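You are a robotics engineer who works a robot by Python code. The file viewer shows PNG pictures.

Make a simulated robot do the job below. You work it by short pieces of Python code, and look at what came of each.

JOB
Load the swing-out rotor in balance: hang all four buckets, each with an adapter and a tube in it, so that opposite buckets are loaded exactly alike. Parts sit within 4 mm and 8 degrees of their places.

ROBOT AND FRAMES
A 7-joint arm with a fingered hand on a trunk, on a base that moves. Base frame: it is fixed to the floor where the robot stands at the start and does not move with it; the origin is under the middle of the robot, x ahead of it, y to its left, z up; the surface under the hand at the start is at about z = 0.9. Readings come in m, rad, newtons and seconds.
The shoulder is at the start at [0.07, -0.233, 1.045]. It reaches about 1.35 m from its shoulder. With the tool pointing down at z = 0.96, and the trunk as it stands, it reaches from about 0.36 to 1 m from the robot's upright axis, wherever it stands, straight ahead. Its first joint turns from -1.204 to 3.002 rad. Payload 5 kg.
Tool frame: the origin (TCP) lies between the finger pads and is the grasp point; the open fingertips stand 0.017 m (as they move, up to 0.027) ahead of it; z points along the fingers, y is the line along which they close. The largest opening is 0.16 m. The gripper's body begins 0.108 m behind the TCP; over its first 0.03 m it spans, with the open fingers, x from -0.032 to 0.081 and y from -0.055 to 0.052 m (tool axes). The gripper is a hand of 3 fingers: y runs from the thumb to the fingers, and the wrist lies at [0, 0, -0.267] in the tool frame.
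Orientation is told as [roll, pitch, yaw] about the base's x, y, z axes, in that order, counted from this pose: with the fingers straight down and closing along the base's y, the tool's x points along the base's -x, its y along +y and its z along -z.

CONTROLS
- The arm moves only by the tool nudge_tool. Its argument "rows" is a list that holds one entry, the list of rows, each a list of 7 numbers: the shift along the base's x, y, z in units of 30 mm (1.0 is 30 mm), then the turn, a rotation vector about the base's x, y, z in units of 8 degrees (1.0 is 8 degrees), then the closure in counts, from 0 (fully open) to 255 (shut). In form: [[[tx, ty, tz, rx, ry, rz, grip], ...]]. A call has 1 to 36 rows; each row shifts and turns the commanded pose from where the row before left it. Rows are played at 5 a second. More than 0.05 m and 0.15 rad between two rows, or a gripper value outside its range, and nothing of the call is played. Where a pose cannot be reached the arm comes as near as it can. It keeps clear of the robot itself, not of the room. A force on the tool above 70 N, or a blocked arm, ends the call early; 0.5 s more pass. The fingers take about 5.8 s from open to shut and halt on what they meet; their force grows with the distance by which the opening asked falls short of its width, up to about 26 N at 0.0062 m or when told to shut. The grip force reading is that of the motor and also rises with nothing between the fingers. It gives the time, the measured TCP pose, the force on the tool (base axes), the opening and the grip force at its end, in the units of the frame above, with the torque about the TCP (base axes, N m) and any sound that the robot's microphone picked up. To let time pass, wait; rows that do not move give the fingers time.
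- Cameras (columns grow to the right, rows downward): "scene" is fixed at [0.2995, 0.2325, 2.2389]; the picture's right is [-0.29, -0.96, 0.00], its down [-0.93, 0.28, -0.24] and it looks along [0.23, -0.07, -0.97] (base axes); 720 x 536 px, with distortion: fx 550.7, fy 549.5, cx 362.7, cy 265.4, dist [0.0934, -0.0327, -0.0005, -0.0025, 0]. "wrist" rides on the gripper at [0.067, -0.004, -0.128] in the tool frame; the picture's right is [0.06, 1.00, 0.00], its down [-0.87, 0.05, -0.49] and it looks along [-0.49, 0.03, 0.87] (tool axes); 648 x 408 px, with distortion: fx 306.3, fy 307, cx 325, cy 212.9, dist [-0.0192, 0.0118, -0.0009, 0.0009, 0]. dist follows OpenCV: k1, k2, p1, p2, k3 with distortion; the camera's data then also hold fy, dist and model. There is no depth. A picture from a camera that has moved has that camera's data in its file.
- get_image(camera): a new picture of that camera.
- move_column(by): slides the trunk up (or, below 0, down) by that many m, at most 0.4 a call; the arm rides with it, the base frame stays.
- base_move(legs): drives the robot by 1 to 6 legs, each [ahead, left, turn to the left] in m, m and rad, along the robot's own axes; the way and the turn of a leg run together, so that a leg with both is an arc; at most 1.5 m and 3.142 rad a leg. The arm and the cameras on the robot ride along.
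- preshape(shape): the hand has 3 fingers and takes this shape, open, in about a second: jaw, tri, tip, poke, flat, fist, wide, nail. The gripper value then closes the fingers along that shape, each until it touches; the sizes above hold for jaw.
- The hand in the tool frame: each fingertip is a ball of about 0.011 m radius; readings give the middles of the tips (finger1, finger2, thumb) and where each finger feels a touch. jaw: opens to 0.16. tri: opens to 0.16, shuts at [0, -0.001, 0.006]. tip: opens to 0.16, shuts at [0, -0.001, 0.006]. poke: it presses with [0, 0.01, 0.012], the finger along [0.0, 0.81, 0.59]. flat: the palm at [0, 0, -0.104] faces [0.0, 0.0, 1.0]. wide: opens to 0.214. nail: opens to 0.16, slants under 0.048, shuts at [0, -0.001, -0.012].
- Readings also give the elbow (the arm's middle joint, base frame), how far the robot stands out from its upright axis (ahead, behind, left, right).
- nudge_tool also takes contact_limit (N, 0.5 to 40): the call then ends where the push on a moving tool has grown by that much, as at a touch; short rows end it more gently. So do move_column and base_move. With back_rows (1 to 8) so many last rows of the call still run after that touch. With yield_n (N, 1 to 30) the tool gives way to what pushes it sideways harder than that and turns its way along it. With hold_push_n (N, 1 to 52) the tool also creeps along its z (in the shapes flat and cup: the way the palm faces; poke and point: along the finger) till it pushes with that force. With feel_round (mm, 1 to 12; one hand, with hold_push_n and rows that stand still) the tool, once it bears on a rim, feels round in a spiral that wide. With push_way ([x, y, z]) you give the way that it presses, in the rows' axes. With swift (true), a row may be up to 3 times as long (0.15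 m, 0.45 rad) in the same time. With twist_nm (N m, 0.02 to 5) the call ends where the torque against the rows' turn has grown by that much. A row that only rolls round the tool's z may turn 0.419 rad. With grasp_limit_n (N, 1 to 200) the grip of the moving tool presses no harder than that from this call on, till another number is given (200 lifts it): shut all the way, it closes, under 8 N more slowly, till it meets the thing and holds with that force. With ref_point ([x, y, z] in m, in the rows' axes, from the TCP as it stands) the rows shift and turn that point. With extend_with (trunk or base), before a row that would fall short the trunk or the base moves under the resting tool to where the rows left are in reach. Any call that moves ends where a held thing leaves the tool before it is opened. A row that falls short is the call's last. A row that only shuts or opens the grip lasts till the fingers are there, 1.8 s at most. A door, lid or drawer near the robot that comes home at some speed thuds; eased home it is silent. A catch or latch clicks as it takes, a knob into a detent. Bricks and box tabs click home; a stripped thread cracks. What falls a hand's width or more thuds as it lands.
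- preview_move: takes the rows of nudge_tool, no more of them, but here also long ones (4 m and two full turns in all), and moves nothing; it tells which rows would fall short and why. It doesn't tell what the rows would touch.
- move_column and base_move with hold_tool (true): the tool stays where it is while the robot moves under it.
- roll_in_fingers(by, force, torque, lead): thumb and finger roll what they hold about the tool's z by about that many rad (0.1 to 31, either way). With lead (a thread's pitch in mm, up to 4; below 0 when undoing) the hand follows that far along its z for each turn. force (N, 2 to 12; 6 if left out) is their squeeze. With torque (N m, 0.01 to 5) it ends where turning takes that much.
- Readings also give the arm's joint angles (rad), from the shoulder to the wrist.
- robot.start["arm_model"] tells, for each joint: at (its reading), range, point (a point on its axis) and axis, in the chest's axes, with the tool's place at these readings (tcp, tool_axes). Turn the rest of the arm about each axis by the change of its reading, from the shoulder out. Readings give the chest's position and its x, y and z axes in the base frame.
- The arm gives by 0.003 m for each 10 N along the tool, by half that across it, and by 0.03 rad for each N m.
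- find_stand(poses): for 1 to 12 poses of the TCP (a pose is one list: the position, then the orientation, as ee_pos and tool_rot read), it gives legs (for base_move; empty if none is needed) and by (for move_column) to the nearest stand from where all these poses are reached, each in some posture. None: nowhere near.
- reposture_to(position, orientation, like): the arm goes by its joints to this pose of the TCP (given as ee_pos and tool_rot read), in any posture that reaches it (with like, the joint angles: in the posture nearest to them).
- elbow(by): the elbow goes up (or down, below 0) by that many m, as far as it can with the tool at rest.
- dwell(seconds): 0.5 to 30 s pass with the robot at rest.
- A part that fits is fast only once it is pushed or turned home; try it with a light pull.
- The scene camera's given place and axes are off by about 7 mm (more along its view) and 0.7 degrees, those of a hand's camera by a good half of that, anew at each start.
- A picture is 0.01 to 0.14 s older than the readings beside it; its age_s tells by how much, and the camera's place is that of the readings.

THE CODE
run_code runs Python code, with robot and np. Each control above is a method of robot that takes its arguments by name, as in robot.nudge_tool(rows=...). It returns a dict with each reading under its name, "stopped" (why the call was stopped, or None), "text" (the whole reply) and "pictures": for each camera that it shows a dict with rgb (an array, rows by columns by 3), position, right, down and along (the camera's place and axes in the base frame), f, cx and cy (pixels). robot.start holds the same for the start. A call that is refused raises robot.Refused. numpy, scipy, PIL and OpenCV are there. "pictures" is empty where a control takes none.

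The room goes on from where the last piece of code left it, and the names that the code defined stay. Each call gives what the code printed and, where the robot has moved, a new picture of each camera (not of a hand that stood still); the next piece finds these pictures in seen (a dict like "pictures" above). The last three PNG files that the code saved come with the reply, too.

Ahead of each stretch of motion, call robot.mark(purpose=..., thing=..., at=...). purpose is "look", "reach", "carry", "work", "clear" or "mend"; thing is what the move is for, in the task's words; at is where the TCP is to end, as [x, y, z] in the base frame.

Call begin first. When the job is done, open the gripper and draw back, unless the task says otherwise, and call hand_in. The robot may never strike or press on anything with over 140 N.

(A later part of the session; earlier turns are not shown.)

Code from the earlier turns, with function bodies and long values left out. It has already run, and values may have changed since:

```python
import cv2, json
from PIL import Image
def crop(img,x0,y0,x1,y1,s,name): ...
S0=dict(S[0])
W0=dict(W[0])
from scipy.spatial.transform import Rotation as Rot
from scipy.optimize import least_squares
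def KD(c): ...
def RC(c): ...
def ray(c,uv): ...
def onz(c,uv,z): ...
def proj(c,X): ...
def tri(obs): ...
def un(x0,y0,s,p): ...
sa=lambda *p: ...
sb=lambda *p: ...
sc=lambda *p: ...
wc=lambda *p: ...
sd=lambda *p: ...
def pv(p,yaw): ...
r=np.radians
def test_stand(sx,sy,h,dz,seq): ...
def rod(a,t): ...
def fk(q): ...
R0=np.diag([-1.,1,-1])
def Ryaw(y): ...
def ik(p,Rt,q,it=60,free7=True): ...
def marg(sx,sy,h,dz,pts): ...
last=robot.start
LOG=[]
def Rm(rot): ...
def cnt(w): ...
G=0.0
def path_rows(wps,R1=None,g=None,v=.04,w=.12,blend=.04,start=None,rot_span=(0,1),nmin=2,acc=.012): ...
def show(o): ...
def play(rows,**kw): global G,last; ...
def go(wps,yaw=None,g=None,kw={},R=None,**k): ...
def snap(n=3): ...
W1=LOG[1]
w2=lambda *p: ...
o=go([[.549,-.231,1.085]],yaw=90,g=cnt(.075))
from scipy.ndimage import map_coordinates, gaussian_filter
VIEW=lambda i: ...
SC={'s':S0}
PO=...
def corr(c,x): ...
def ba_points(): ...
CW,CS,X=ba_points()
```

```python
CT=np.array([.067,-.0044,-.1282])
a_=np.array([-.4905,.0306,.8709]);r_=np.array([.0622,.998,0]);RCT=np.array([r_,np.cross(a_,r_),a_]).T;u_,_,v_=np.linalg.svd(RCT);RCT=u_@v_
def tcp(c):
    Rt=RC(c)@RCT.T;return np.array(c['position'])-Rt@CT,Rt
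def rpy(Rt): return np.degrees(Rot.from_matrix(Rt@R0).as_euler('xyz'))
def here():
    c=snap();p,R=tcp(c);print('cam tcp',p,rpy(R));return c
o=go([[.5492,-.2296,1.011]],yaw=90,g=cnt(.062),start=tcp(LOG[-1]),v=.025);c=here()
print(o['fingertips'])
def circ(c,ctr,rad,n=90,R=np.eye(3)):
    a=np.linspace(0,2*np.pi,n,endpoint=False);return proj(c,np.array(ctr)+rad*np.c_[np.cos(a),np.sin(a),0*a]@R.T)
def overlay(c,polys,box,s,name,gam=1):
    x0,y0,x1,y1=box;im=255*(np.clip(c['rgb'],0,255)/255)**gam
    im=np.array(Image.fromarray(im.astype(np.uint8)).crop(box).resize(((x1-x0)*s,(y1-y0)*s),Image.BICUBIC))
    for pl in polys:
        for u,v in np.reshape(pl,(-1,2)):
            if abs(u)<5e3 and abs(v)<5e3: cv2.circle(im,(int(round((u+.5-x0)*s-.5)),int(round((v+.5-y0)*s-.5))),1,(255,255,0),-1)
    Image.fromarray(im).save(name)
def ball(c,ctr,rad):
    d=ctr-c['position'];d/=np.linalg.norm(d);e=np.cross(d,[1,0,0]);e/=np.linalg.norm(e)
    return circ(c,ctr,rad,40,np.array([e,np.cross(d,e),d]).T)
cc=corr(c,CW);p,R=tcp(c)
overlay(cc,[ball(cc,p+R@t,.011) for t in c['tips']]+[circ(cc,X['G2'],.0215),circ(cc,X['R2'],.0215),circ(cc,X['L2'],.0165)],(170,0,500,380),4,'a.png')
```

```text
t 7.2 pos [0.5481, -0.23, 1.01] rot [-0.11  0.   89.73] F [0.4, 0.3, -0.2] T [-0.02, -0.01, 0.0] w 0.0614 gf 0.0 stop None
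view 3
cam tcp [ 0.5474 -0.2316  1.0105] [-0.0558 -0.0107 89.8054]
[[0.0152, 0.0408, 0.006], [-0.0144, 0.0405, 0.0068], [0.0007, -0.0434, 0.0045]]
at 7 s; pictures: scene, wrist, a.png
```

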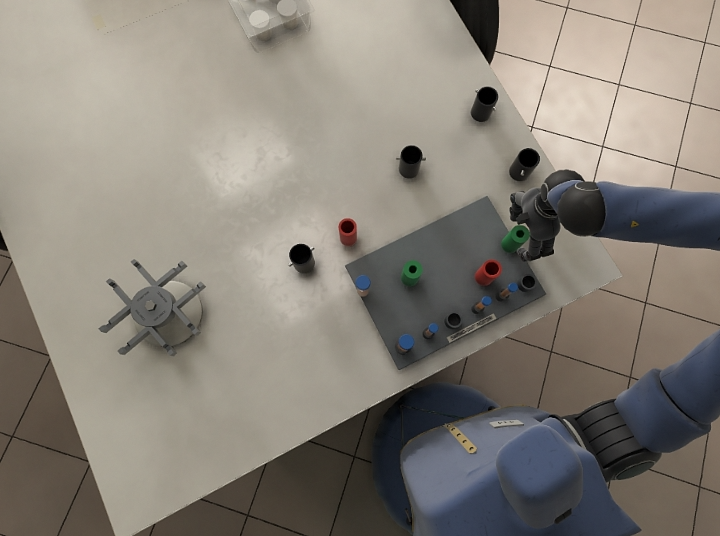

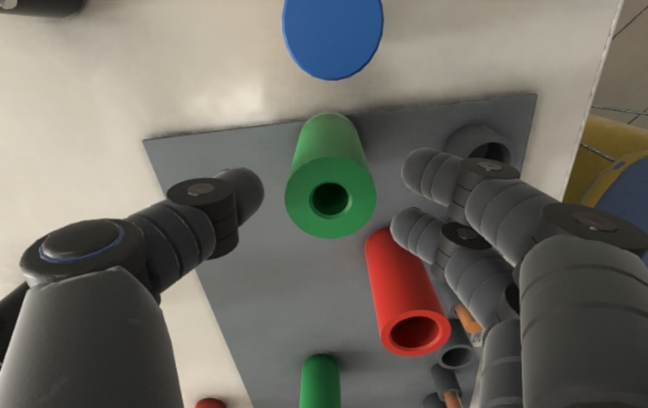

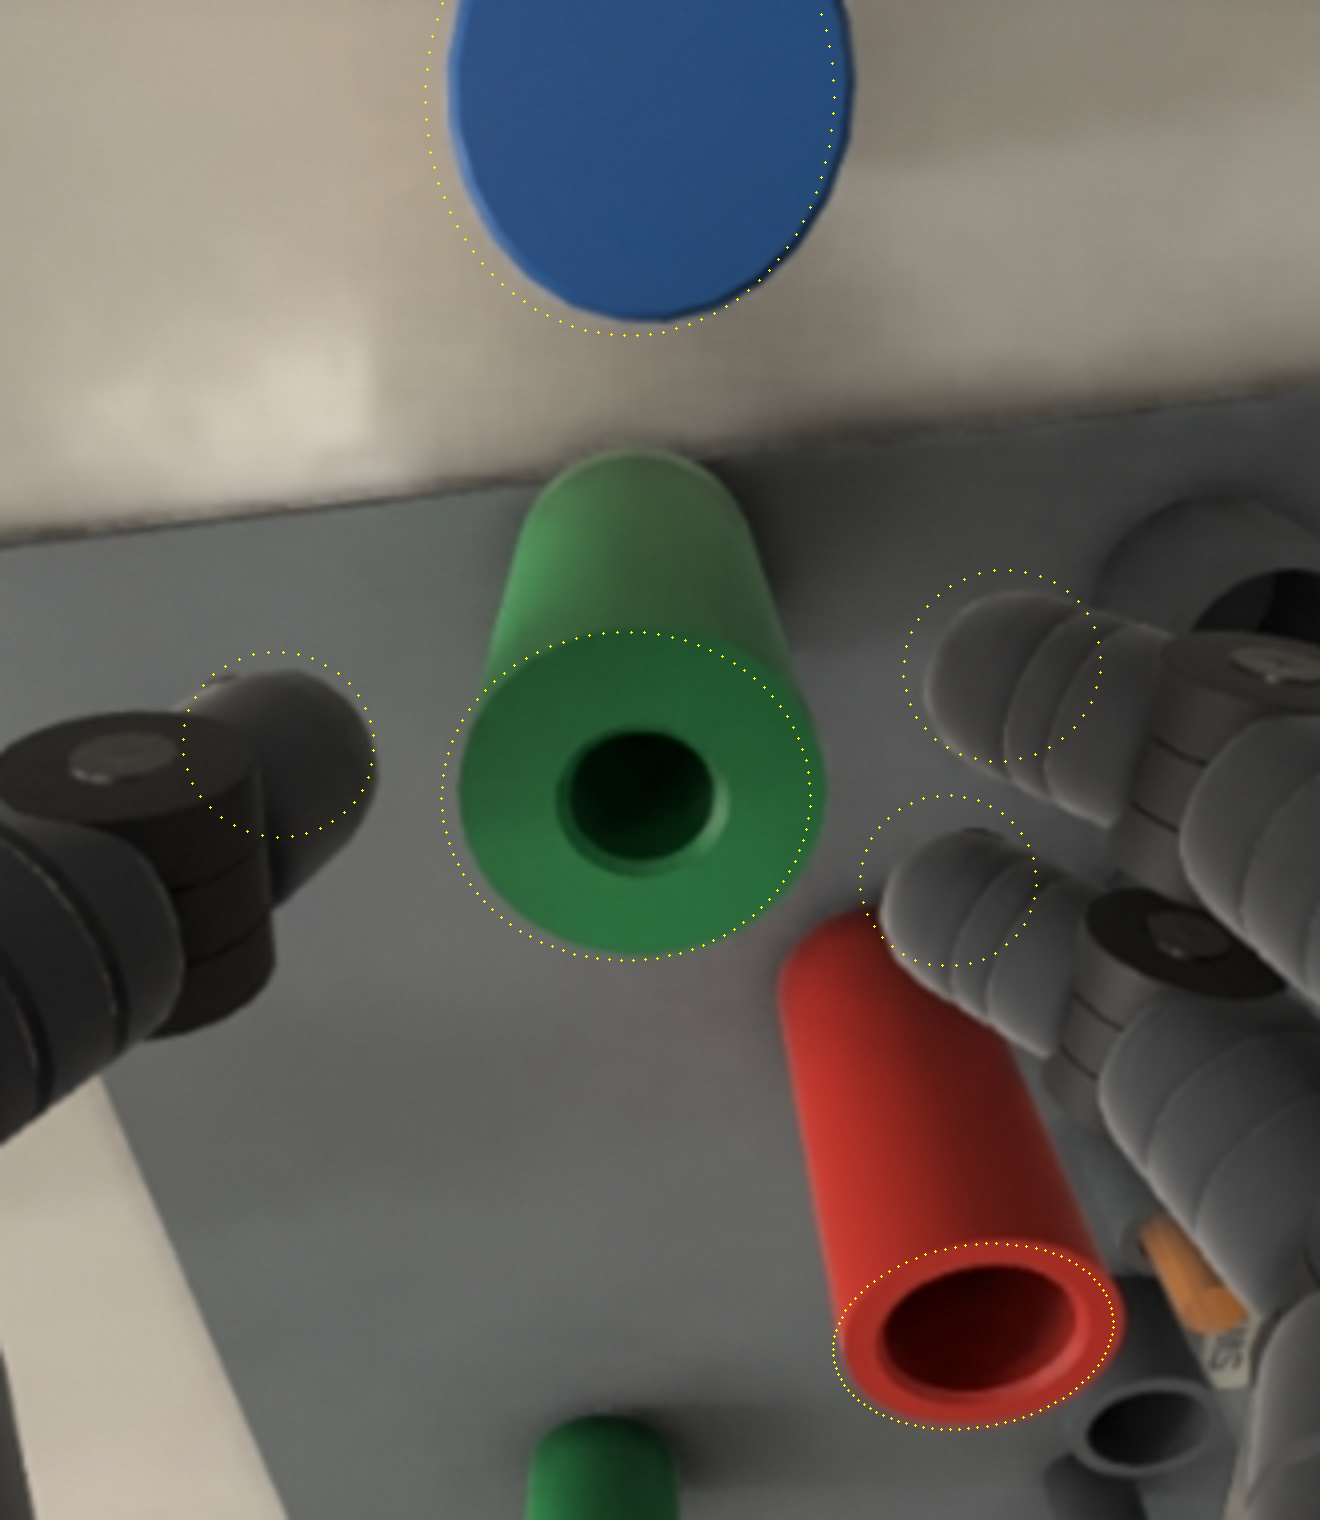

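```python
o=play([[0,0,0,0,0,0,255]],grasp_limit_n=12);print(o['text']);c=here()
crop(c['rgb'],170,60,500,300,4,'a.png')
```

```text
t 8.9 pos [0.5482, -0.2305, 1.0097] rot [-0.11  0.   89.73] F [-0.6, 0.2, -0.4] T [0.02, 0.03, 0.0] w 0.0329 gf 8.8 stop None
time_s: 8.9
ee_pos: [0.5482, -0.2305, 1.0097]
tool_rot: [-0.002, 0.0, 1.566]
wrist_force: [-0.6, 0.2, -0.4]
mean force: [-0.08, 0.0, -0.01]
wrist_torque: [0.02, 0.03, 0.0]
grip_width: 0.0329
gripper_force: 8.8
shape: jaw
fingertips: [[0.0148, 0.028, 0.006], [-0.0156, 0.0298, 0.0063], [-0.0003, -0.0271, 0.0055]]
touch: [[0.0103, 0.0206, 0.0055], [-0.011, 0.0219, 0.006], [0.0004, -0.0175, 0.0047]]
joint angles: [2.684, 0.723, -2.211, 2.236, -1.236, 0.716, -0.197]
elbow: [0.2872, -0.5817, 1.4317]
joints allow a turn about the tool's z of: [3.142, -2.793]
trunk travel left (down, up): [-0.435, 0.505]
robot x, y, heading: [-0.0022, 0.003, -0.0]
stands out: [0.628, 0.28, 0.28, 0.684]
chest position: [0.003, -0.0035, 1.0465]
chest axes: [[1.0, 0.0, -0.003], [0.0, 1.0, 0.004], [0.003, -0.004, 1.0]]
view 4
cam tcp [ 0.5473 -0.2306  1.0086] [-0.0685 -0.0022 89.8661]
at 9 s; pictures: scene, wrist, a.png
```

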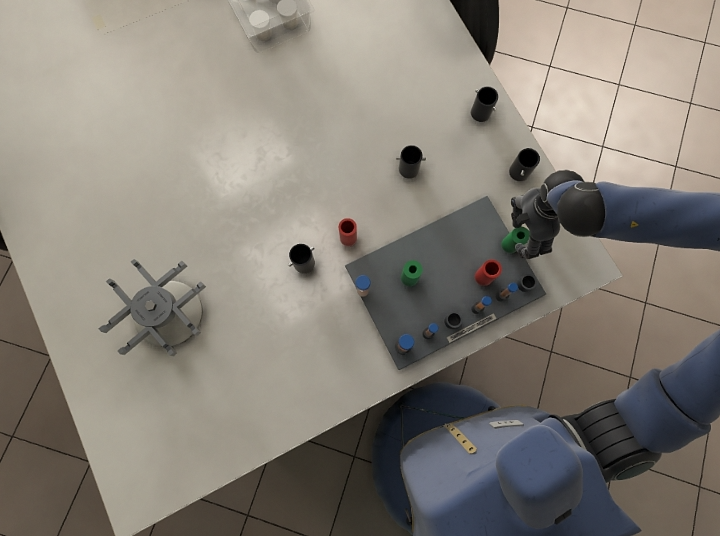

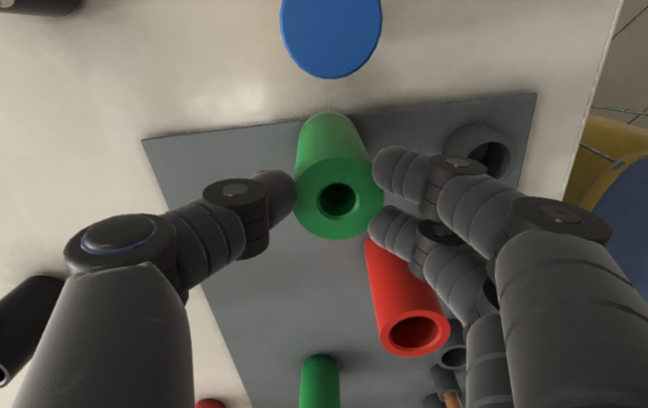

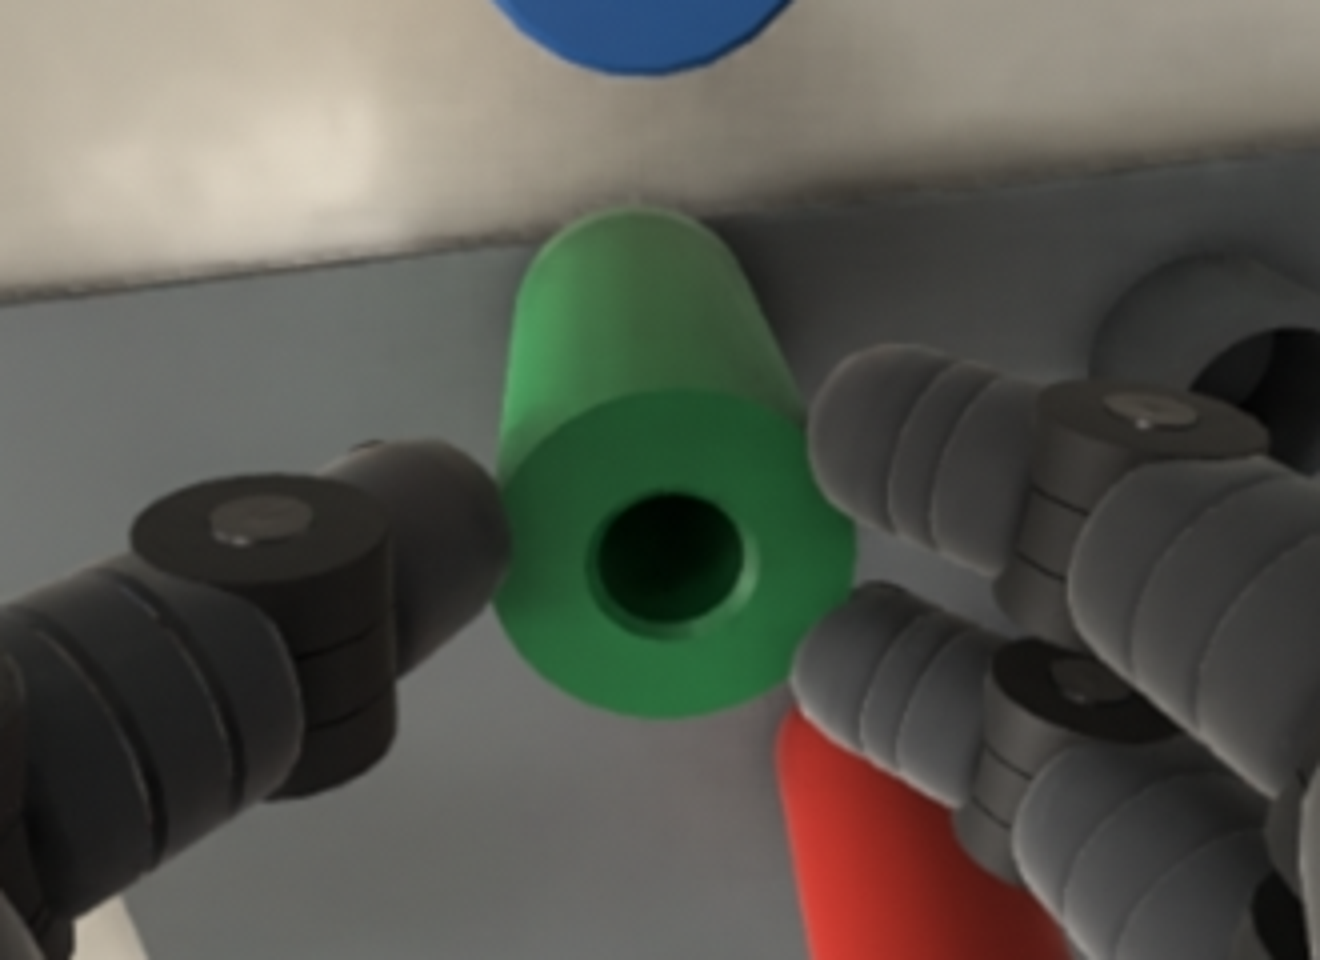

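```python
def edges(c,uv,nrm,rng=3,feat=None,sign=0,minm=2.):
    im=np.asarray(c['rgb'],float); ch=[im[...,k] for k in range(3)] if feat is None else [feat(im)]
    t=np.arange(-rng-.75,rng+.76,.25);P=uv[:,None,:]+t[None,:,None]*nrm[:,None,:]
    V=np.array([map_coordinates(x,[P[...,1],P[...,0]],order=1,mode='nearest') for x in ch])
    D=V[...,4:]-V[...,:-4];tt=t[2:-2]
    M=np.linalg.norm(D,axis=0) if sign==0 else np.maximum(sign*D.sum(0)/np.sqrt(len(ch)),0)
    M=gaussian_filter(M,(0,1.5),mode='nearest')
    j=np.argmax(M,1);ok=(j>0)&(j<len(tt)-1);j=np.clip(j,1,len(tt)-2);i=np.arange(len(uv))
    a,b,d=M[i,j-1],M[i,j],M[i,j+1];off=tt[j]+.25*.5*(a-d)/np.minimum(a-2*b+d,-1e-9)
    E=uv+off[:,None]*nrm;H,Wd=im.shape[:2]
    ok&=(b>minm)&(E[:,0]>2)&(E[:,0]<Wd-3)&(E[:,1]>2)&(E[:,1]<H-3)
    return E,ok
def arc(c,ctr,rad,a,R=np.eye(3)):
    f=lambda a,rr:proj(c,np.array(ctr)+rr*np.c_[np.cos(a),np.sin(a),0*a]@R.T)
    uv=f(a,rad);t=f(a+.01,rad)-uv;n=np.c_[t[:,1],-t[:,0]];n/=np.linalg.norm(n,axis=1)[:,None]
    n*=np.sign(np.sum(n*(f(a,rad*1.01)-uv),1))[:,None];return uv,n
A60=np.linspace(0,2*np.pi,60,endpoint=False)
def fit(c,model,x0,rngs=(5,3,1.5,1.2),prior=None,**ek):
    x=np.array(x0,float)
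    for rg in rngs:
        uv,n=model(x);E,ok=edges(c,uv,n,rg,**ek)
        f=lambda x:np.r_[np.sum((model(x)[0]-E)*n,1)[ok],prior(x) if prior else []]
        s=least_squares(f,x,loss='cauchy',f_scale=max(.3,rg/5),x_scale=.001);x=s.x
    res=np.sum((model(x)[0]-E)*n,1);inl=ok&(np.abs(res)<.6)
    return x,E[inl],inl.mean()
def fitcirc(c,ctr,rad,rngs=(5,3,1.5,1.2),sr=.001,**ek):
    x,E,q=fit(c,lambda x:arc(c,[x[0],x[1],ctr[2]],x[2],A60),[ctr[0],ctr[1],rad],rngs,prior=lambda x:np.repeat((x[2]-rad)/sr*.3,10),**ek)
    return x,E,q
CO=[]
for v,k,rad,sg in [(1,'G2',.0213,0),(2,'G2',.0213,0),(3,'G2',.0213,0),(1,'R2',.0213,0),(2,'R2',.0213,0),(3,'R2',.0213,0),(2,'G1',.0213,0),(0,'G1',.0213,0),(0,'R1',.0213,0),(1,'R1',.0213,0),(1,'L2',.0163,0),(2,'L2',.0163,0),(3,'L2',.0163,0),(0,'B3',.026,1),(1,'B3',.026,1),(0,'B1',.026,1),(1,'B1',.026,1),(0,'B2',.026,1)]:
    cc=corr(LOG[v],CW);x0=X[k]+([-.0019,0,0] if v==3 else 0)
    x,E,q=fitcirc(cc,x0,rad,rngs=(2.5,1.5,1.2),sign=sg);print(v,k,x,round(q,2));CO.append((k,v,E))
for v,k,rad in [(1,'B3',.023),(0,'B3',.023),(0,'B1',.023),(3,'G2',.0085),(2,'G2',.0085),(1,'R2',.015),(2,'R2',.015)]:
    cc=corr(LOG[v],CW);x0=X[k]+([-.0019,0,0] if v==3 else 0)
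    x,E,q=fitcirc(cc,x0,rad,rngs=(2.5,1.5,1.2),sign=1,feat=lambda im:np.minimum(im.max(2),25) if k[0]=='B' else im.max(2));print('in',v,k,x,round(q,2))
cc=corr(LOG[1],CW)
overlay(cc,[E for k,v,E in CO if v==1],(135,60,235,145),12,'a.png',gam=.5)
```

```text
1 G2 [ 0.5482 -0.2286  0.0215] 0.97
2 G2 [ 0.5493 -0.2291  0.0215] 0.97
3 G2 [ 0.5474 -0.2304  0.0214] 0.95
1 R2 [ 0.4891 -0.1384  0.0216] 0.98
2 R2 [ 0.4901 -0.1387  0.0216] 0.9
3 R2 [ 0.4885 -0.1406  0.0215] 0.98
2 G1 [0.5415 0.0359 0.0215] 0.93
0 G1 [0.5408 0.0341 0.0215] 0.42
0 R1 [0.685  0.1471 0.0214] 0.88
1 R1 [0.6838 0.1479 0.0212] 0.88
1 L2 [ 0.5523 -0.2982  0.0164] 0.55
2 L2 [ 0.5533 -0.2989  0.0164] 0.72
3 L2 [ 0.5515 -0.2997  0.0164] 0.63
0 B3 [ 0.726  -0.3245  0.0264] 0.87
1 B3 [ 0.725  -0.322   0.0265] 0.87
0 B1 [ 0.8176 -0.0562  0.0263] 0.63
1 B1 [ 0.8163 -0.0548  0.0263] 0.62
0 B2 [ 0.912  -0.2862  0.0262] 0.62
in 1 B3 [ 0.7255 -0.3215  0.0222] 0.93
in 0 B3 [ 0.7266 -0.3238  0.0222] 0.98
in 0 B1 [ 0.8184 -0.0563  0.0218] 1.0
in 3 G2 [ 0.5475 -0.2311  0.0084] 1.0
in 2 G2 [ 0.5495 -0.2296  0.0085] 0.93
in 1 R2 [ 0.4898 -0.1388  0.0149] 0.92
in 2 R2 [ 0.4909 -0.1396  0.0148] 0.98
at 9 s; pictures: a.png
```

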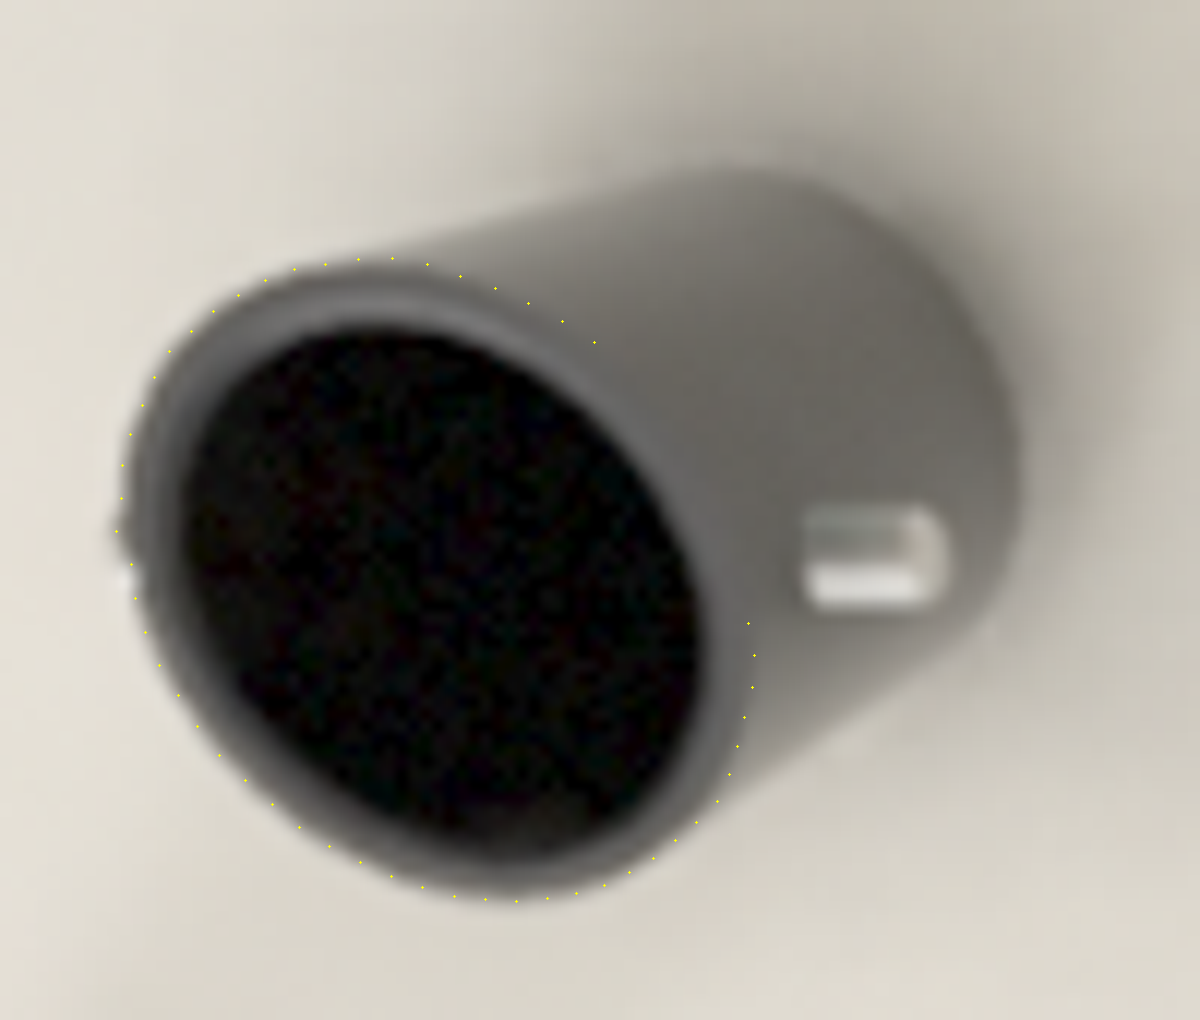

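```python
def frame(ax):
    ax=ax/np.linalg.norm(ax);e=np.cross([0,1,0],ax);e/=np.linalg.norm(e);return np.array([e,np.cross(ax,e),ax]).T
def cylc(c,top,bot,rad,ntop=48,nside=16,nbot=20,rtop=None,srange=(.08,.95)):
    top=np.array(top);bot=np.array(bot);R=frame(top-bot);q=R.T@(c['position']-top)
    ph=np.arctan2(q[1],q[0]);dl=np.arccos(min(.999,rad/np.hypot(q[0],q[1])));U=[];Nn=[]
    if ntop:
        u,n=arc(c,top,rtop or rad,np.linspace(0,2*np.pi,ntop,endpoint=False),R);U+=[u];Nn+=[n]
    if nbot:
        u,n=arc(c,bot,rad,ph+np.linspace(-dl,dl,nbot),R);U+=[u];Nn+=[n]
    for sg in (-1,1):
        e=R@[np.cos(ph+sg*dl),np.sin(ph+sg*dl),0];L=top+np.linspace(*srange,nside)[:,None]*(bot-top)
        u=proj(c,L+rad*e);t=u[-1]-u[0];n=np.array([t[1],-t[0]]);n/=np.linalg.norm(n);n*=np.sign(n@(proj(c,L[0]+1.1*rad*e)-u[0]))
        U+=[u];Nn+=[np.tile(n,(nside,1))]
    return np.concatenate(U),np.concatenate(Nn)
def axv(x): v=np.array([x[0],x[1],1.]);return v/np.linalg.norm(v)
for v,k in [(3,'G2'),(3,'R2'),(2,'G2'),(2,'R2'),(1,'R2'),(2,'G1'),(0,'R1'),(1,'B3'),(0,'B3'),(0,'B1')]:
    cc=corr(LOG[v],CW);t=X[k]+([-.0019,0,0] if v==3 else 0)
    m=lambda x:cylc(cc,[x[0],x[1],t[2]],np.array([x[0],x[1],t[2]])-x[4]*axv(x[2:4]*10),x[5])
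    x,E,q=fit(cc,m,[t[0],t[1],0,0,.084 if k[0]=='B' else .0945,.0263 if k[0]=='B' else .0215],rngs=(3,2,1.5,1.2));print(v,k,x[:2],np.degrees(x[2:4]*10),x[4:],round(q,2))
robot.mark(purpose='carry',thing='green adapter',at=[.728,-.323,1.008])
o=go([[.548,-.230,1.11],[.728,-.323,1.108]],yaw=90,blend=.085);c=here()
print(o['text'])
```

```text
3 G2 [ 0.5474 -0.2304] [-0.0811  0.514 ] [0.082  0.0214] 0.86
3 R2 [ 0.4886 -0.1406] [-0.199  -0.1572] [0.0915 0.0215] 0.85
2 G2 [ 0.5493 -0.2291] [-0.1945  0.613 ] [0.0802 0.0216] 0.94
2 R2 [ 0.4901 -0.1386] [-0.3527  0.4759] [0.0897 0.0218] 0.85
1 R2 [ 0.4891 -0.1383] [-0.552  0.95 ] [0.0857 0.0217] 0.91
2 G1 [0.5415 0.036 ] [-0.4945 -0.1083] [0.0928 0.0215] 0.87
0 R1 [0.6848 0.1471] [-0.2651 -1.1094] [0.0946 0.0211] 0.95
1 B3 [ 0.725 -0.322] [-1.5745  0.4055] [0.0859 0.0263] 0.93
0 B3 [ 0.726  -0.3244] [-1.5619  1.142 ] [0.0903 0.0263] 0.9
0 B1 [ 0.8195 -0.0547] [4.4142 3.7369] [0.0732 0.0259] 0.87
t 11.4 pos [0.728, -0.323, 1.1074] rot [ 0.11  0.11 90.3 ] F [0.7, -0.3, -0.8] T [0.0, -0.02, -0.01] w 0.0331 gf 12.3 stop None
view 5
cam tcp [ 0.7275 -0.3217  1.1081] [ 0.2003  0.0576 90.3425]
time_s: 11.4
ee_pos: [0.728, -0.323, 1.1074]
tool_rot: [0.002, 0.002, 1.576]
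wrist_force: [0.7, -0.3, -0.8]
wrist_torque: [0.0, -0.02, -0.01]
grip_width: 0.0331
gripper_force: 12.3
shape: jaw
fingertips: [[0.016, 0.0264, 0.0068], [-0.0148, 0.0296, 0.0052], [-0.0003, -0.0271, 0.0055]]
touch: [[0.01, 0.02, 0.006], [-0.0113, 0.0217, 0.0057], [0.0, -0.0189, 0.0048]]
joint angles: [2.658, 0.553, -2.429, 1.674, -1.388, 0.834, -0.782]
elbow: [0.3241, -0.5086, 1.4699]
joints allow a turn about the tool's z of: [3.665, -2.269]
trunk travel left (down, up): [-0.435, 0.505]
robot x, y, heading: [-0.0022, 0.003, -0.0]
stands out: [0.808, 0.28, 0.28, 0.615]
chest position: [0.0048, -0.0044, 1.0458]
chest axes: [[1.0, 0.0001, -0.0037], [0.0, 1.0, 0.0039], [0.0037, -0.0039, 1.0]]
at 11 s; pictures: scene, wrist
```

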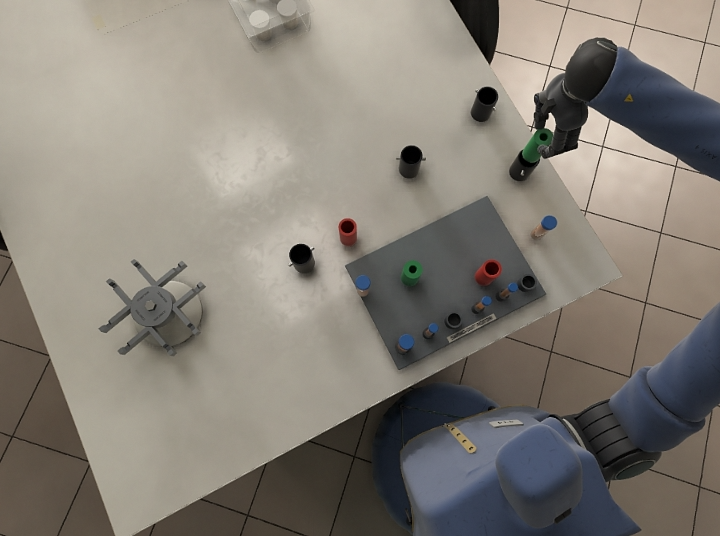

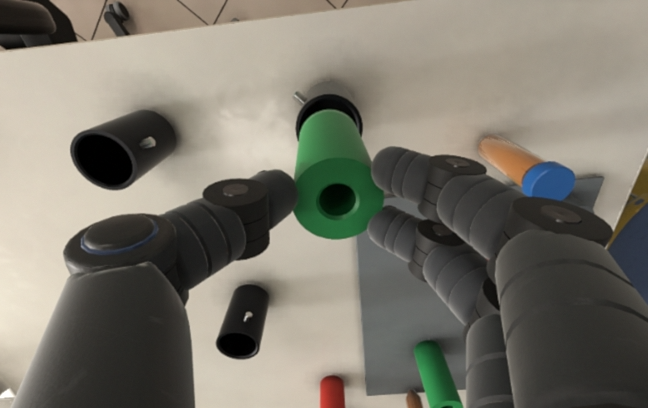

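```python
GREEN=lambda im:(im[...,1]-.5*(im[...,0]+im[...,2]))
RED=lambda im:(im[...,0]-.5*(im[...,1]+im[...,2]))
def held_adapter(c,L=.093):
    cc=corr(c,CW);p,R=tcp(c);t=p+R@[-.002,.004,-.002]
    m=lambda x:cylc(cc,x[:3],x[:3]-L*axv(x[3:5]*10),.0214)
    x,E,q=fit(cc,m,[*t,0,0],rngs=(8,5,3,1.5,1.2));top=x[:3];ax=axv(x[3:5]*10)
    print('top',top,'tilt',np.degrees(x[3:5]*10),'bot',top-L*ax,'in tool',R.T@(top-p),round(q,2));return top,ax,E
def rim(c,ctr,rad=.0263,span=100,inner=False):
    cc=corr(c,CW);d=cc['position']-ctr;a=np.arctan2(d[1],d[0])+r(np.linspace(-span,span,50))
    x,E,q=fit(cc,lambda x:arc(cc,[x[0],x[1],ctr[2]],x[2],a),[ctr[0],ctr[1],rad],rngs=(4,3,1.5,1.2),prior=lambda x:np.repeat((x[2]-rad)/.0005*.3,10),sign=1,feat=(lambda im:np.minimum(im.max(2),25)) if inner else None,minm=1)
    print('rim',x,round(q,2));return np.array([x[0],x[1],ctr[2]]),E
top,ax,E=held_adapter(c);b,E2=rim(c,X['B3']);b2,E3=rim(c,X['B3'],.0222,80,True)
overlay(c,[E,E2,E3],(270,70,400,250),8,'a.png',gam=.6)
top3,ax3,E=held_adapter(LOG[3])
overlay(LOG[3],[E],(270,90,460,370),5,'b.png',gam=.8)
```

```text
top [ 0.7241 -0.3209  1.1111] tilt [-1.7732  1.1046] bot [ 0.727  -0.3227  1.0182] in tool [-0.0008  0.0033 -0.0029] 0.81
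rim [ 0.7267 -0.3239  0.0264] 1.0
rim [ 0.7277 -0.3245  0.0223] 0.86
top [ 0.5474 -0.2305  1.0124] tilt [-0.0657  0.1233] bot [ 0.5475 -0.2307  0.9194] in tool [-0.0011 -0.     -0.0019] 0.87
at 11 s; pictures: a.png, b.png
```

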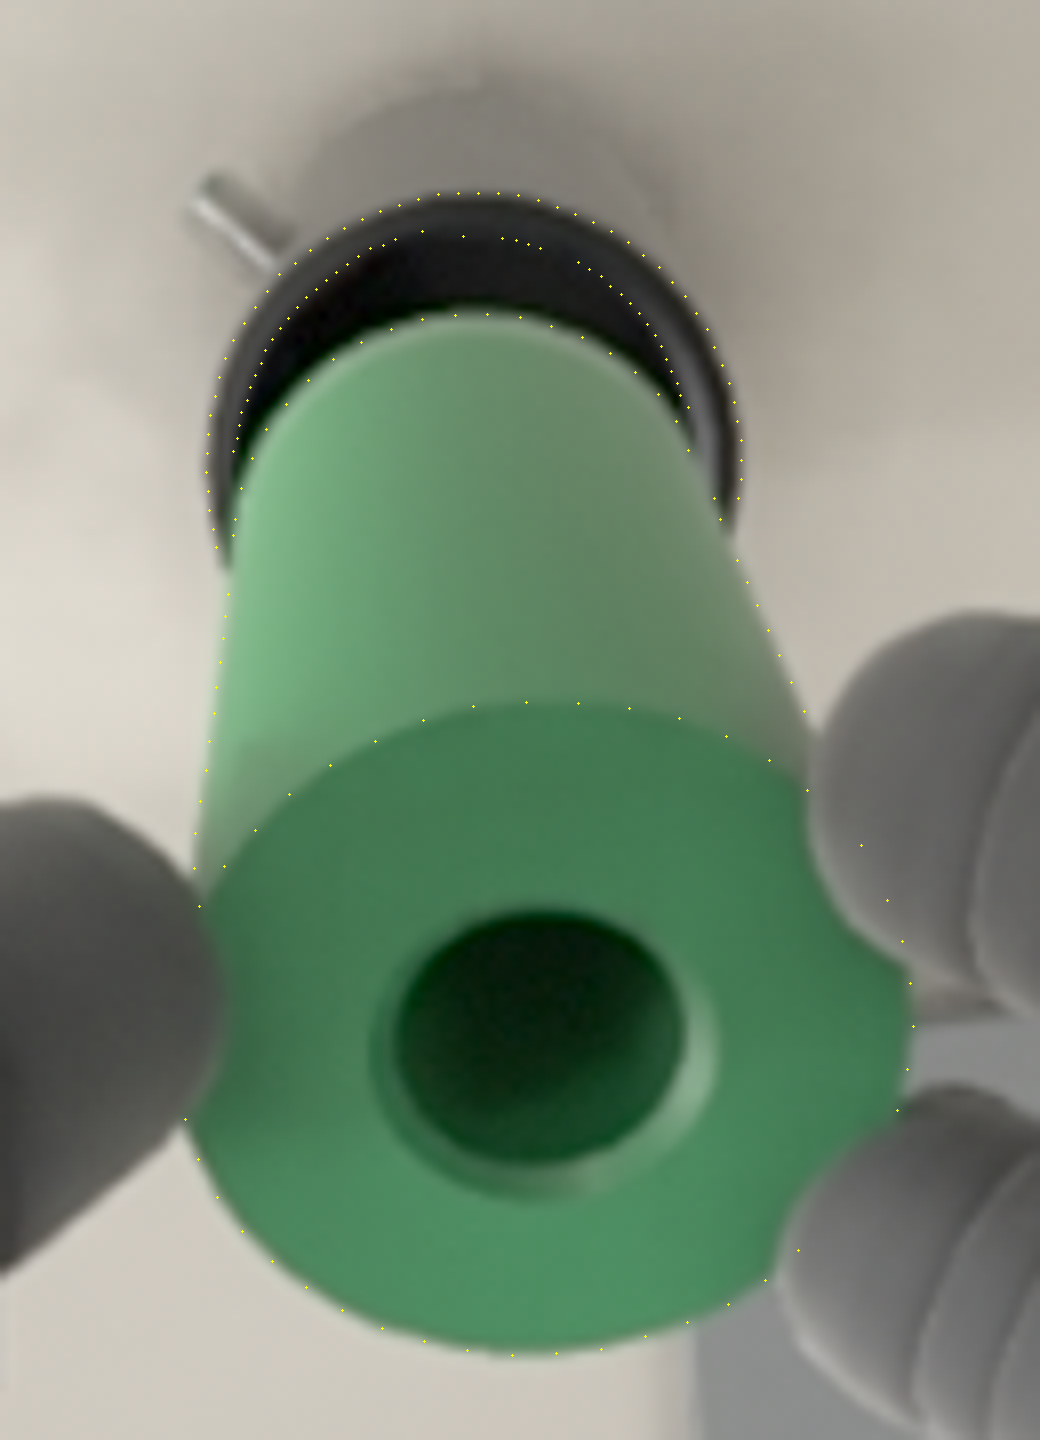

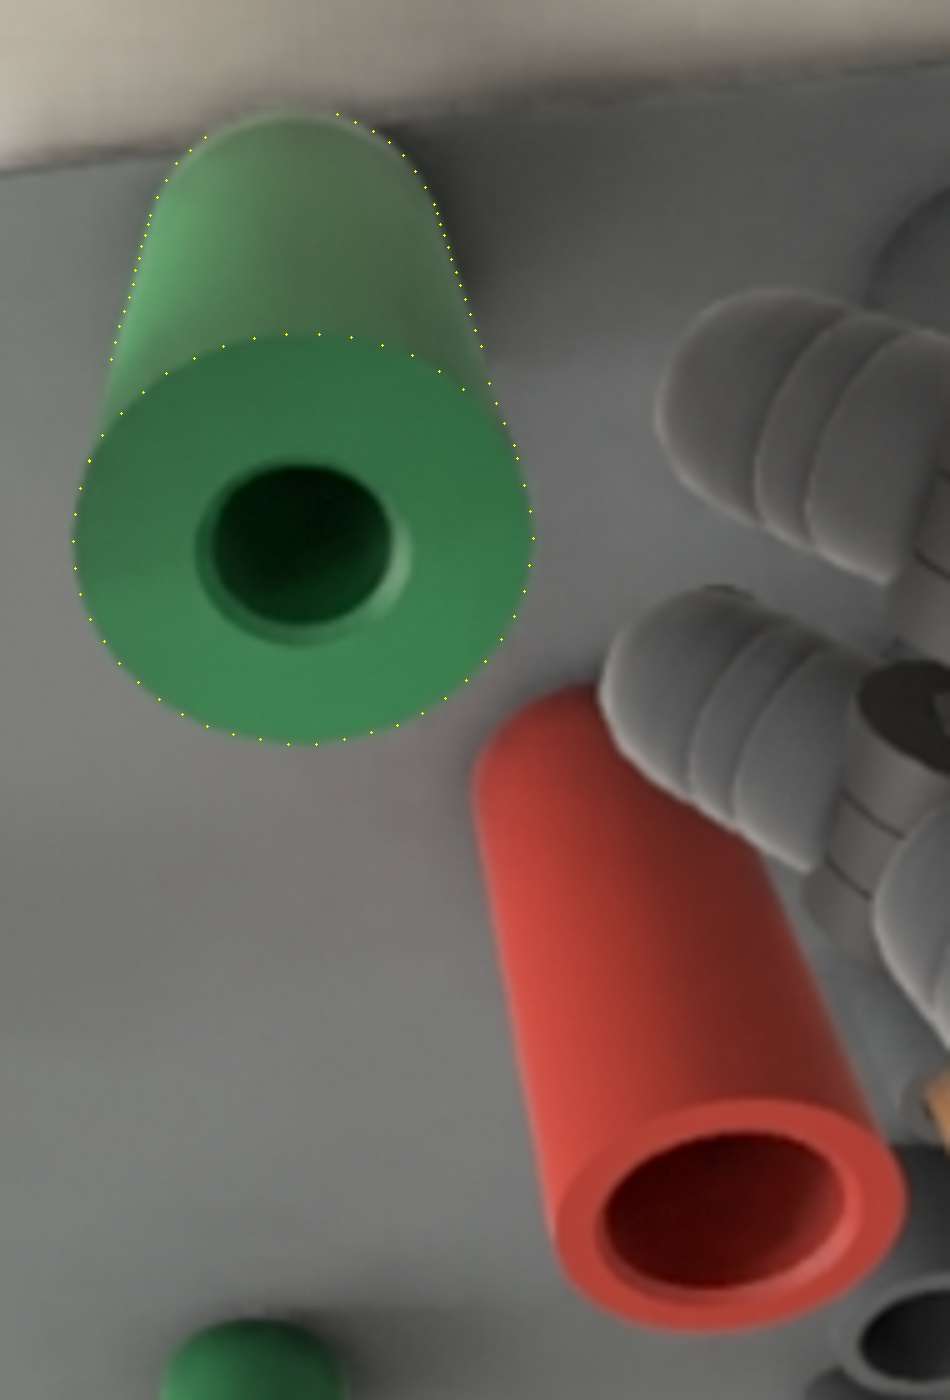

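```python
def align(c,ref,ax,target,yaw_add=0,**k):
    p,R=tcp(c);w=np.cross(ax,[0,0,1]);dR=rod([0,0,1],r(yaw_add))@Rot.from_rotvec(w).as_matrix()
    tg=np.atleast_2d(target)
    return go([t+dR@(p-ref) for t in tg],R=dR@R,start=(p,R),**k)
o=align(c,top,ax,b+[0,0,.093+.005],v=.012,acc=.006);c=here()
top,ax,E=held_adapter(c);b,E2=rim(c,b)
overlay(c,[E,E2],(270,70,400,250),5,'a.png',gam=.6)
```

```text
t 12.5 pos [0.7309, -0.3269, 1.0883] rot [ 1.72 -1.03 90.3 ] F [-0.2, 0.0, -0.3] T [0.01, 0.0, 0.0] w 0.0331 gf 11.9 stop None
view 6
cam tcp [ 0.7315 -0.3263  1.0868] [ 1.7898 -0.979  90.2736]
top [ 0.7283 -0.3256  1.0899] tilt [-0.1322  0.2564] bot [ 0.7285 -0.326   0.9969] in tool [-0.0007  0.0033 -0.003 ] 0.79
rim [ 0.7282 -0.3252  0.0262] 1.0
at 13 s; pictures: scene, wrist, a.png
```

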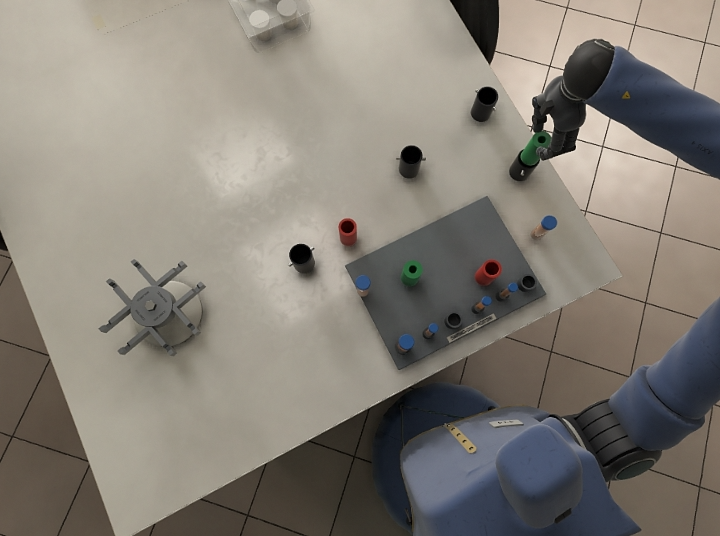

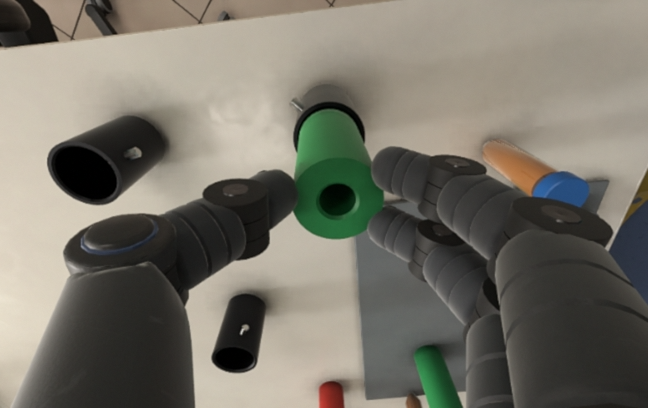

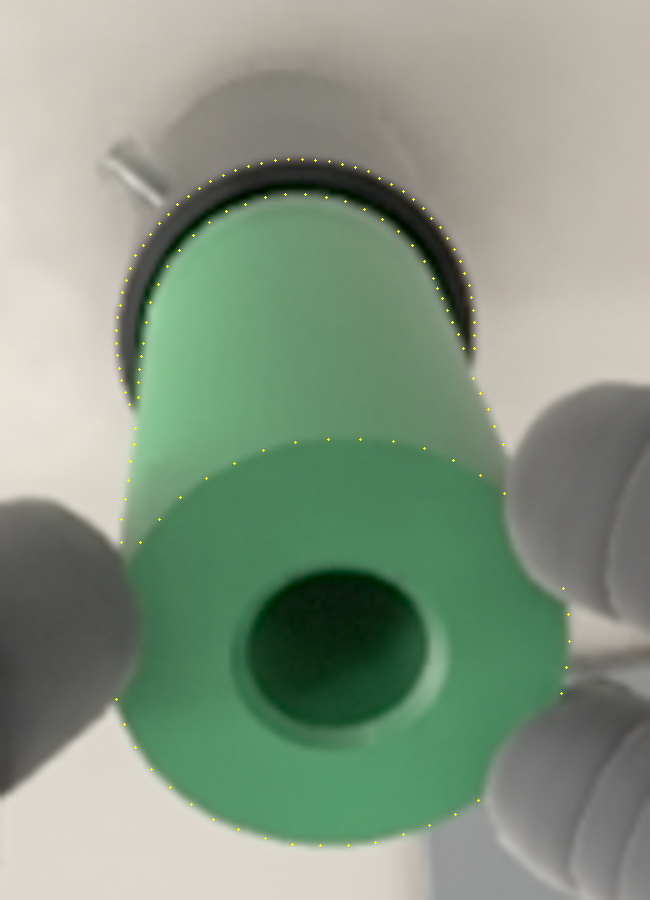

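```python
def down(d,dxy=(0,0),lim=4,slow=.008):
    rows=[[dxy[0]/.03,dxy[1]/.03,-.002/.03,0,0,0,G]];rest=d-.002-slow;n=max(1,int(np.ceil(rest/.005)))
    rows+=[[0,0,-rest/n/.03,0,0,0,G]]*n+[[0,0,-.002/.03,0,0,0,G]]*int(round(slow/.002))
    return play([[float(v) for v in x] for x in rows],contact_limit=lim)
o=down(.085,(-.0002,.0006));c=here();print(o['text'])
top,ax,E=held_adapter(c)
overlay(c,[E],(240,70,430,260),5,'a.png',gam=.6)
```

```text
t 17.5 pos [0.7303, -0.3245, 1.0055] rot [ 1.72 -1.03 90.3 ] F [0.6, 0.3, -0.8] T [0.0, 0.0, 0.0] w 0.0333 gf 11.7 stop stopped in row 21: the force on the tool changed by as much as was asked; the commanded pose now lies on the row's line, as far along as the tool got
view 7
cam tcp [ 0.7307 -0.3244  1.0063] [ 1.7422 -1.0541 90.3004]
time_s: 17.5
ee_pos: [0.7303, -0.3245, 1.0055]
tool_rot: [0.03, -0.018, 1.576]
wrist_force: [0.6, 0.3, -0.8]
wrist_torque: [0.0, 0.0, 0.0]
grip_width: 0.0333
gripper_force: 11.7
shape: jaw
fingertips: [[0.016, 0.0264, 0.0068], [-0.0148, 0.0296, 0.0052], [-0.0003, -0.0271, 0.0055]]
touch: [[0.0108, 0.0205, 0.0063], [-0.0106, 0.0216, 0.0057], [0.0013, -0.0177, 0.0044]]
joint angles: [2.548, 0.632, -2.405, 1.773, -1.293, 0.723, -0.668]
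elbow: [0.3535, -0.5464, 1.4159]
joints allow a turn about the tool's z of: [3.665, -2.269]
trunk travel left (down, up): [-0.435, 0.505]
robot x, y, heading: [-0.0022, 0.003, -0.0]
stands out: [0.812, 0.28, 0.28, 0.652]
chest position: [0.004, -0.0041, 1.0445]
chest axes: [[1.0, 0.0, -0.0039], [0.0, 1.0, 0.0042], [0.0039, -0.0042, 1.0]]
stopped in row 21: the force on the tool changed by as much as was asked; the commanded pose now lies on the row's line, as far along as the tool got
top [ 0.7275 -0.324   1.01  ] tilt [-0.2153  0.39  ] bot [ 0.7279 -0.3246  0.917 ] in tool [-0.0005  0.0033 -0.0035] 0.5
at 18 s; pictures: scene, wrist, a.png
```

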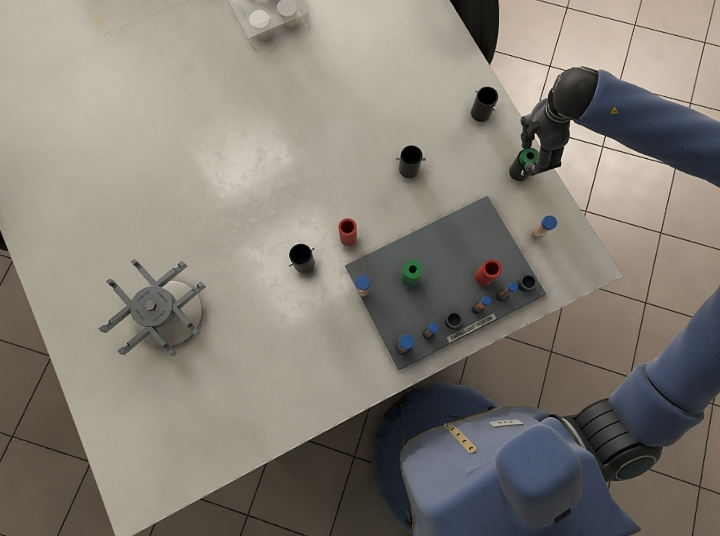

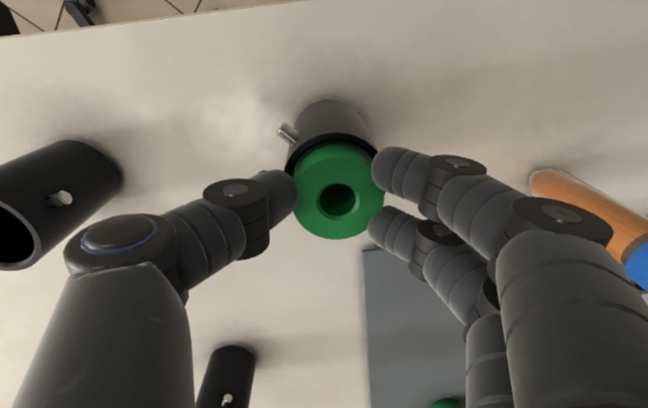

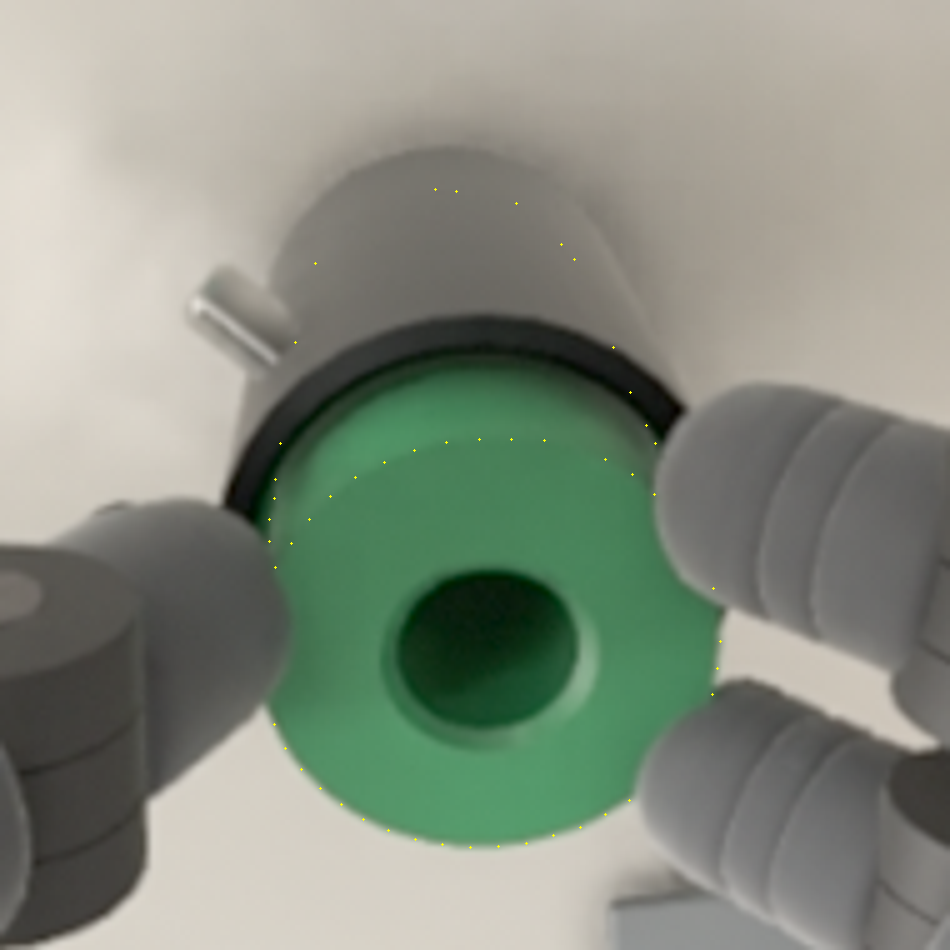

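```python
X['B3']=np.array([.7272,-.3242,.9944])
robot.mark(purpose='clear',thing='green adapter',at=[.73,-.3245,1.04])
play([[0,0,0,0,0,0,cnt(.048)]])
def off(p,yaw,oy,z): q=np.array(p,float)-Ryaw(yaw)@[-.0005,oy,0];q[2]=z;return q
t=off(X['s3'],75,.0038,1.031)
robot.mark(purpose='reach',thing='small full tube',at=t.tolist())
p=np.array(last['ee_pos'])
o=go([[p[0],p[1],1.085],t+[0,0,.04]],yaw=75,blend=.06,g=lambda u:cnt(.048) if u<.2 else cnt(.034));c=here()
print(o['text'])
cc=corr(c,CW)
ES=[]
for k,rad in [('s3',.0105),('s2',.0105),('s1',.0105),('G1',.0215)]:
    x,E,q=fitcirc(cc,X[k],rad,rngs=(6,4,2,1.2));print(k,x,q);ES.append(E)
overlay(c,ES,(200,80,500,408),4,'a.png')
```

```text
t 18.7 pos [0.7318, -0.325, 1.0052] rot [ 1.72 -1.03 90.3 ] F [0.2, 0.6, 0.2] T [-0.02, 0.01, 0.02] w 0.0479 gf 0.1 stop None
t 21.7 pos [0.4352, -0.1677, 1.0698] rot [-0.11  0.11 75.23] F [-0.5, 0.7, 0.4] T [0.03, 0.02, 0.0] w 0.0359 gf 0.0 stop None
view 8
cam tcp [ 0.4357 -0.1659  1.0712] [-0.0641  0.2006 75.1217]
time_s: 21.7
ee_pos: [0.4352, -0.1677, 1.0698]
tool_rot: [-0.002, 0.002, 1.313]
wrist_force: [-0.5, 0.7, 0.4]
wrist_torque: [0.03, 0.02, 0.0]
grip_width: 0.0359
gripper_force: 0.0
shape: jaw
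fingertips: [[0.0148, 0.0285, 0.0064], [-0.0149, 0.0282, 0.0061], [-0.0006, -0.0287, 0.0038]]
joint angles: [2.773, 0.705, -1.976, 2.37, -1.215, 0.911, 0.33]
elbow: [0.2458, -0.5699, 1.4614]
joints allow a turn about the tool's z of: [2.618, -3.316]
trunk travel left (down, up): [-0.435, 0.505]
robot x, y, heading: [-0.0022, 0.003, -0.0]
stands out: [0.518, 0.28, 0.28, 0.669]
chest position: [0.0021, -0.004, 1.0446]
chest axes: [[1.0, 0.0, -0.0023], [0.0, 1.0, 0.0038], [0.0023, -0.0038, 1.0]]
s3 [ 0.4325 -0.1617  0.0097] 0.7833333333333333
s2 [ 0.4208 -0.0956  0.0102] 0.8833333333333333
s1 [0.3972 0.0382 0.01  ] 0.75
G1 [0.541  0.0367 0.0216] 0.95
at 22 s; pictures: scene, wrist, a.png
```

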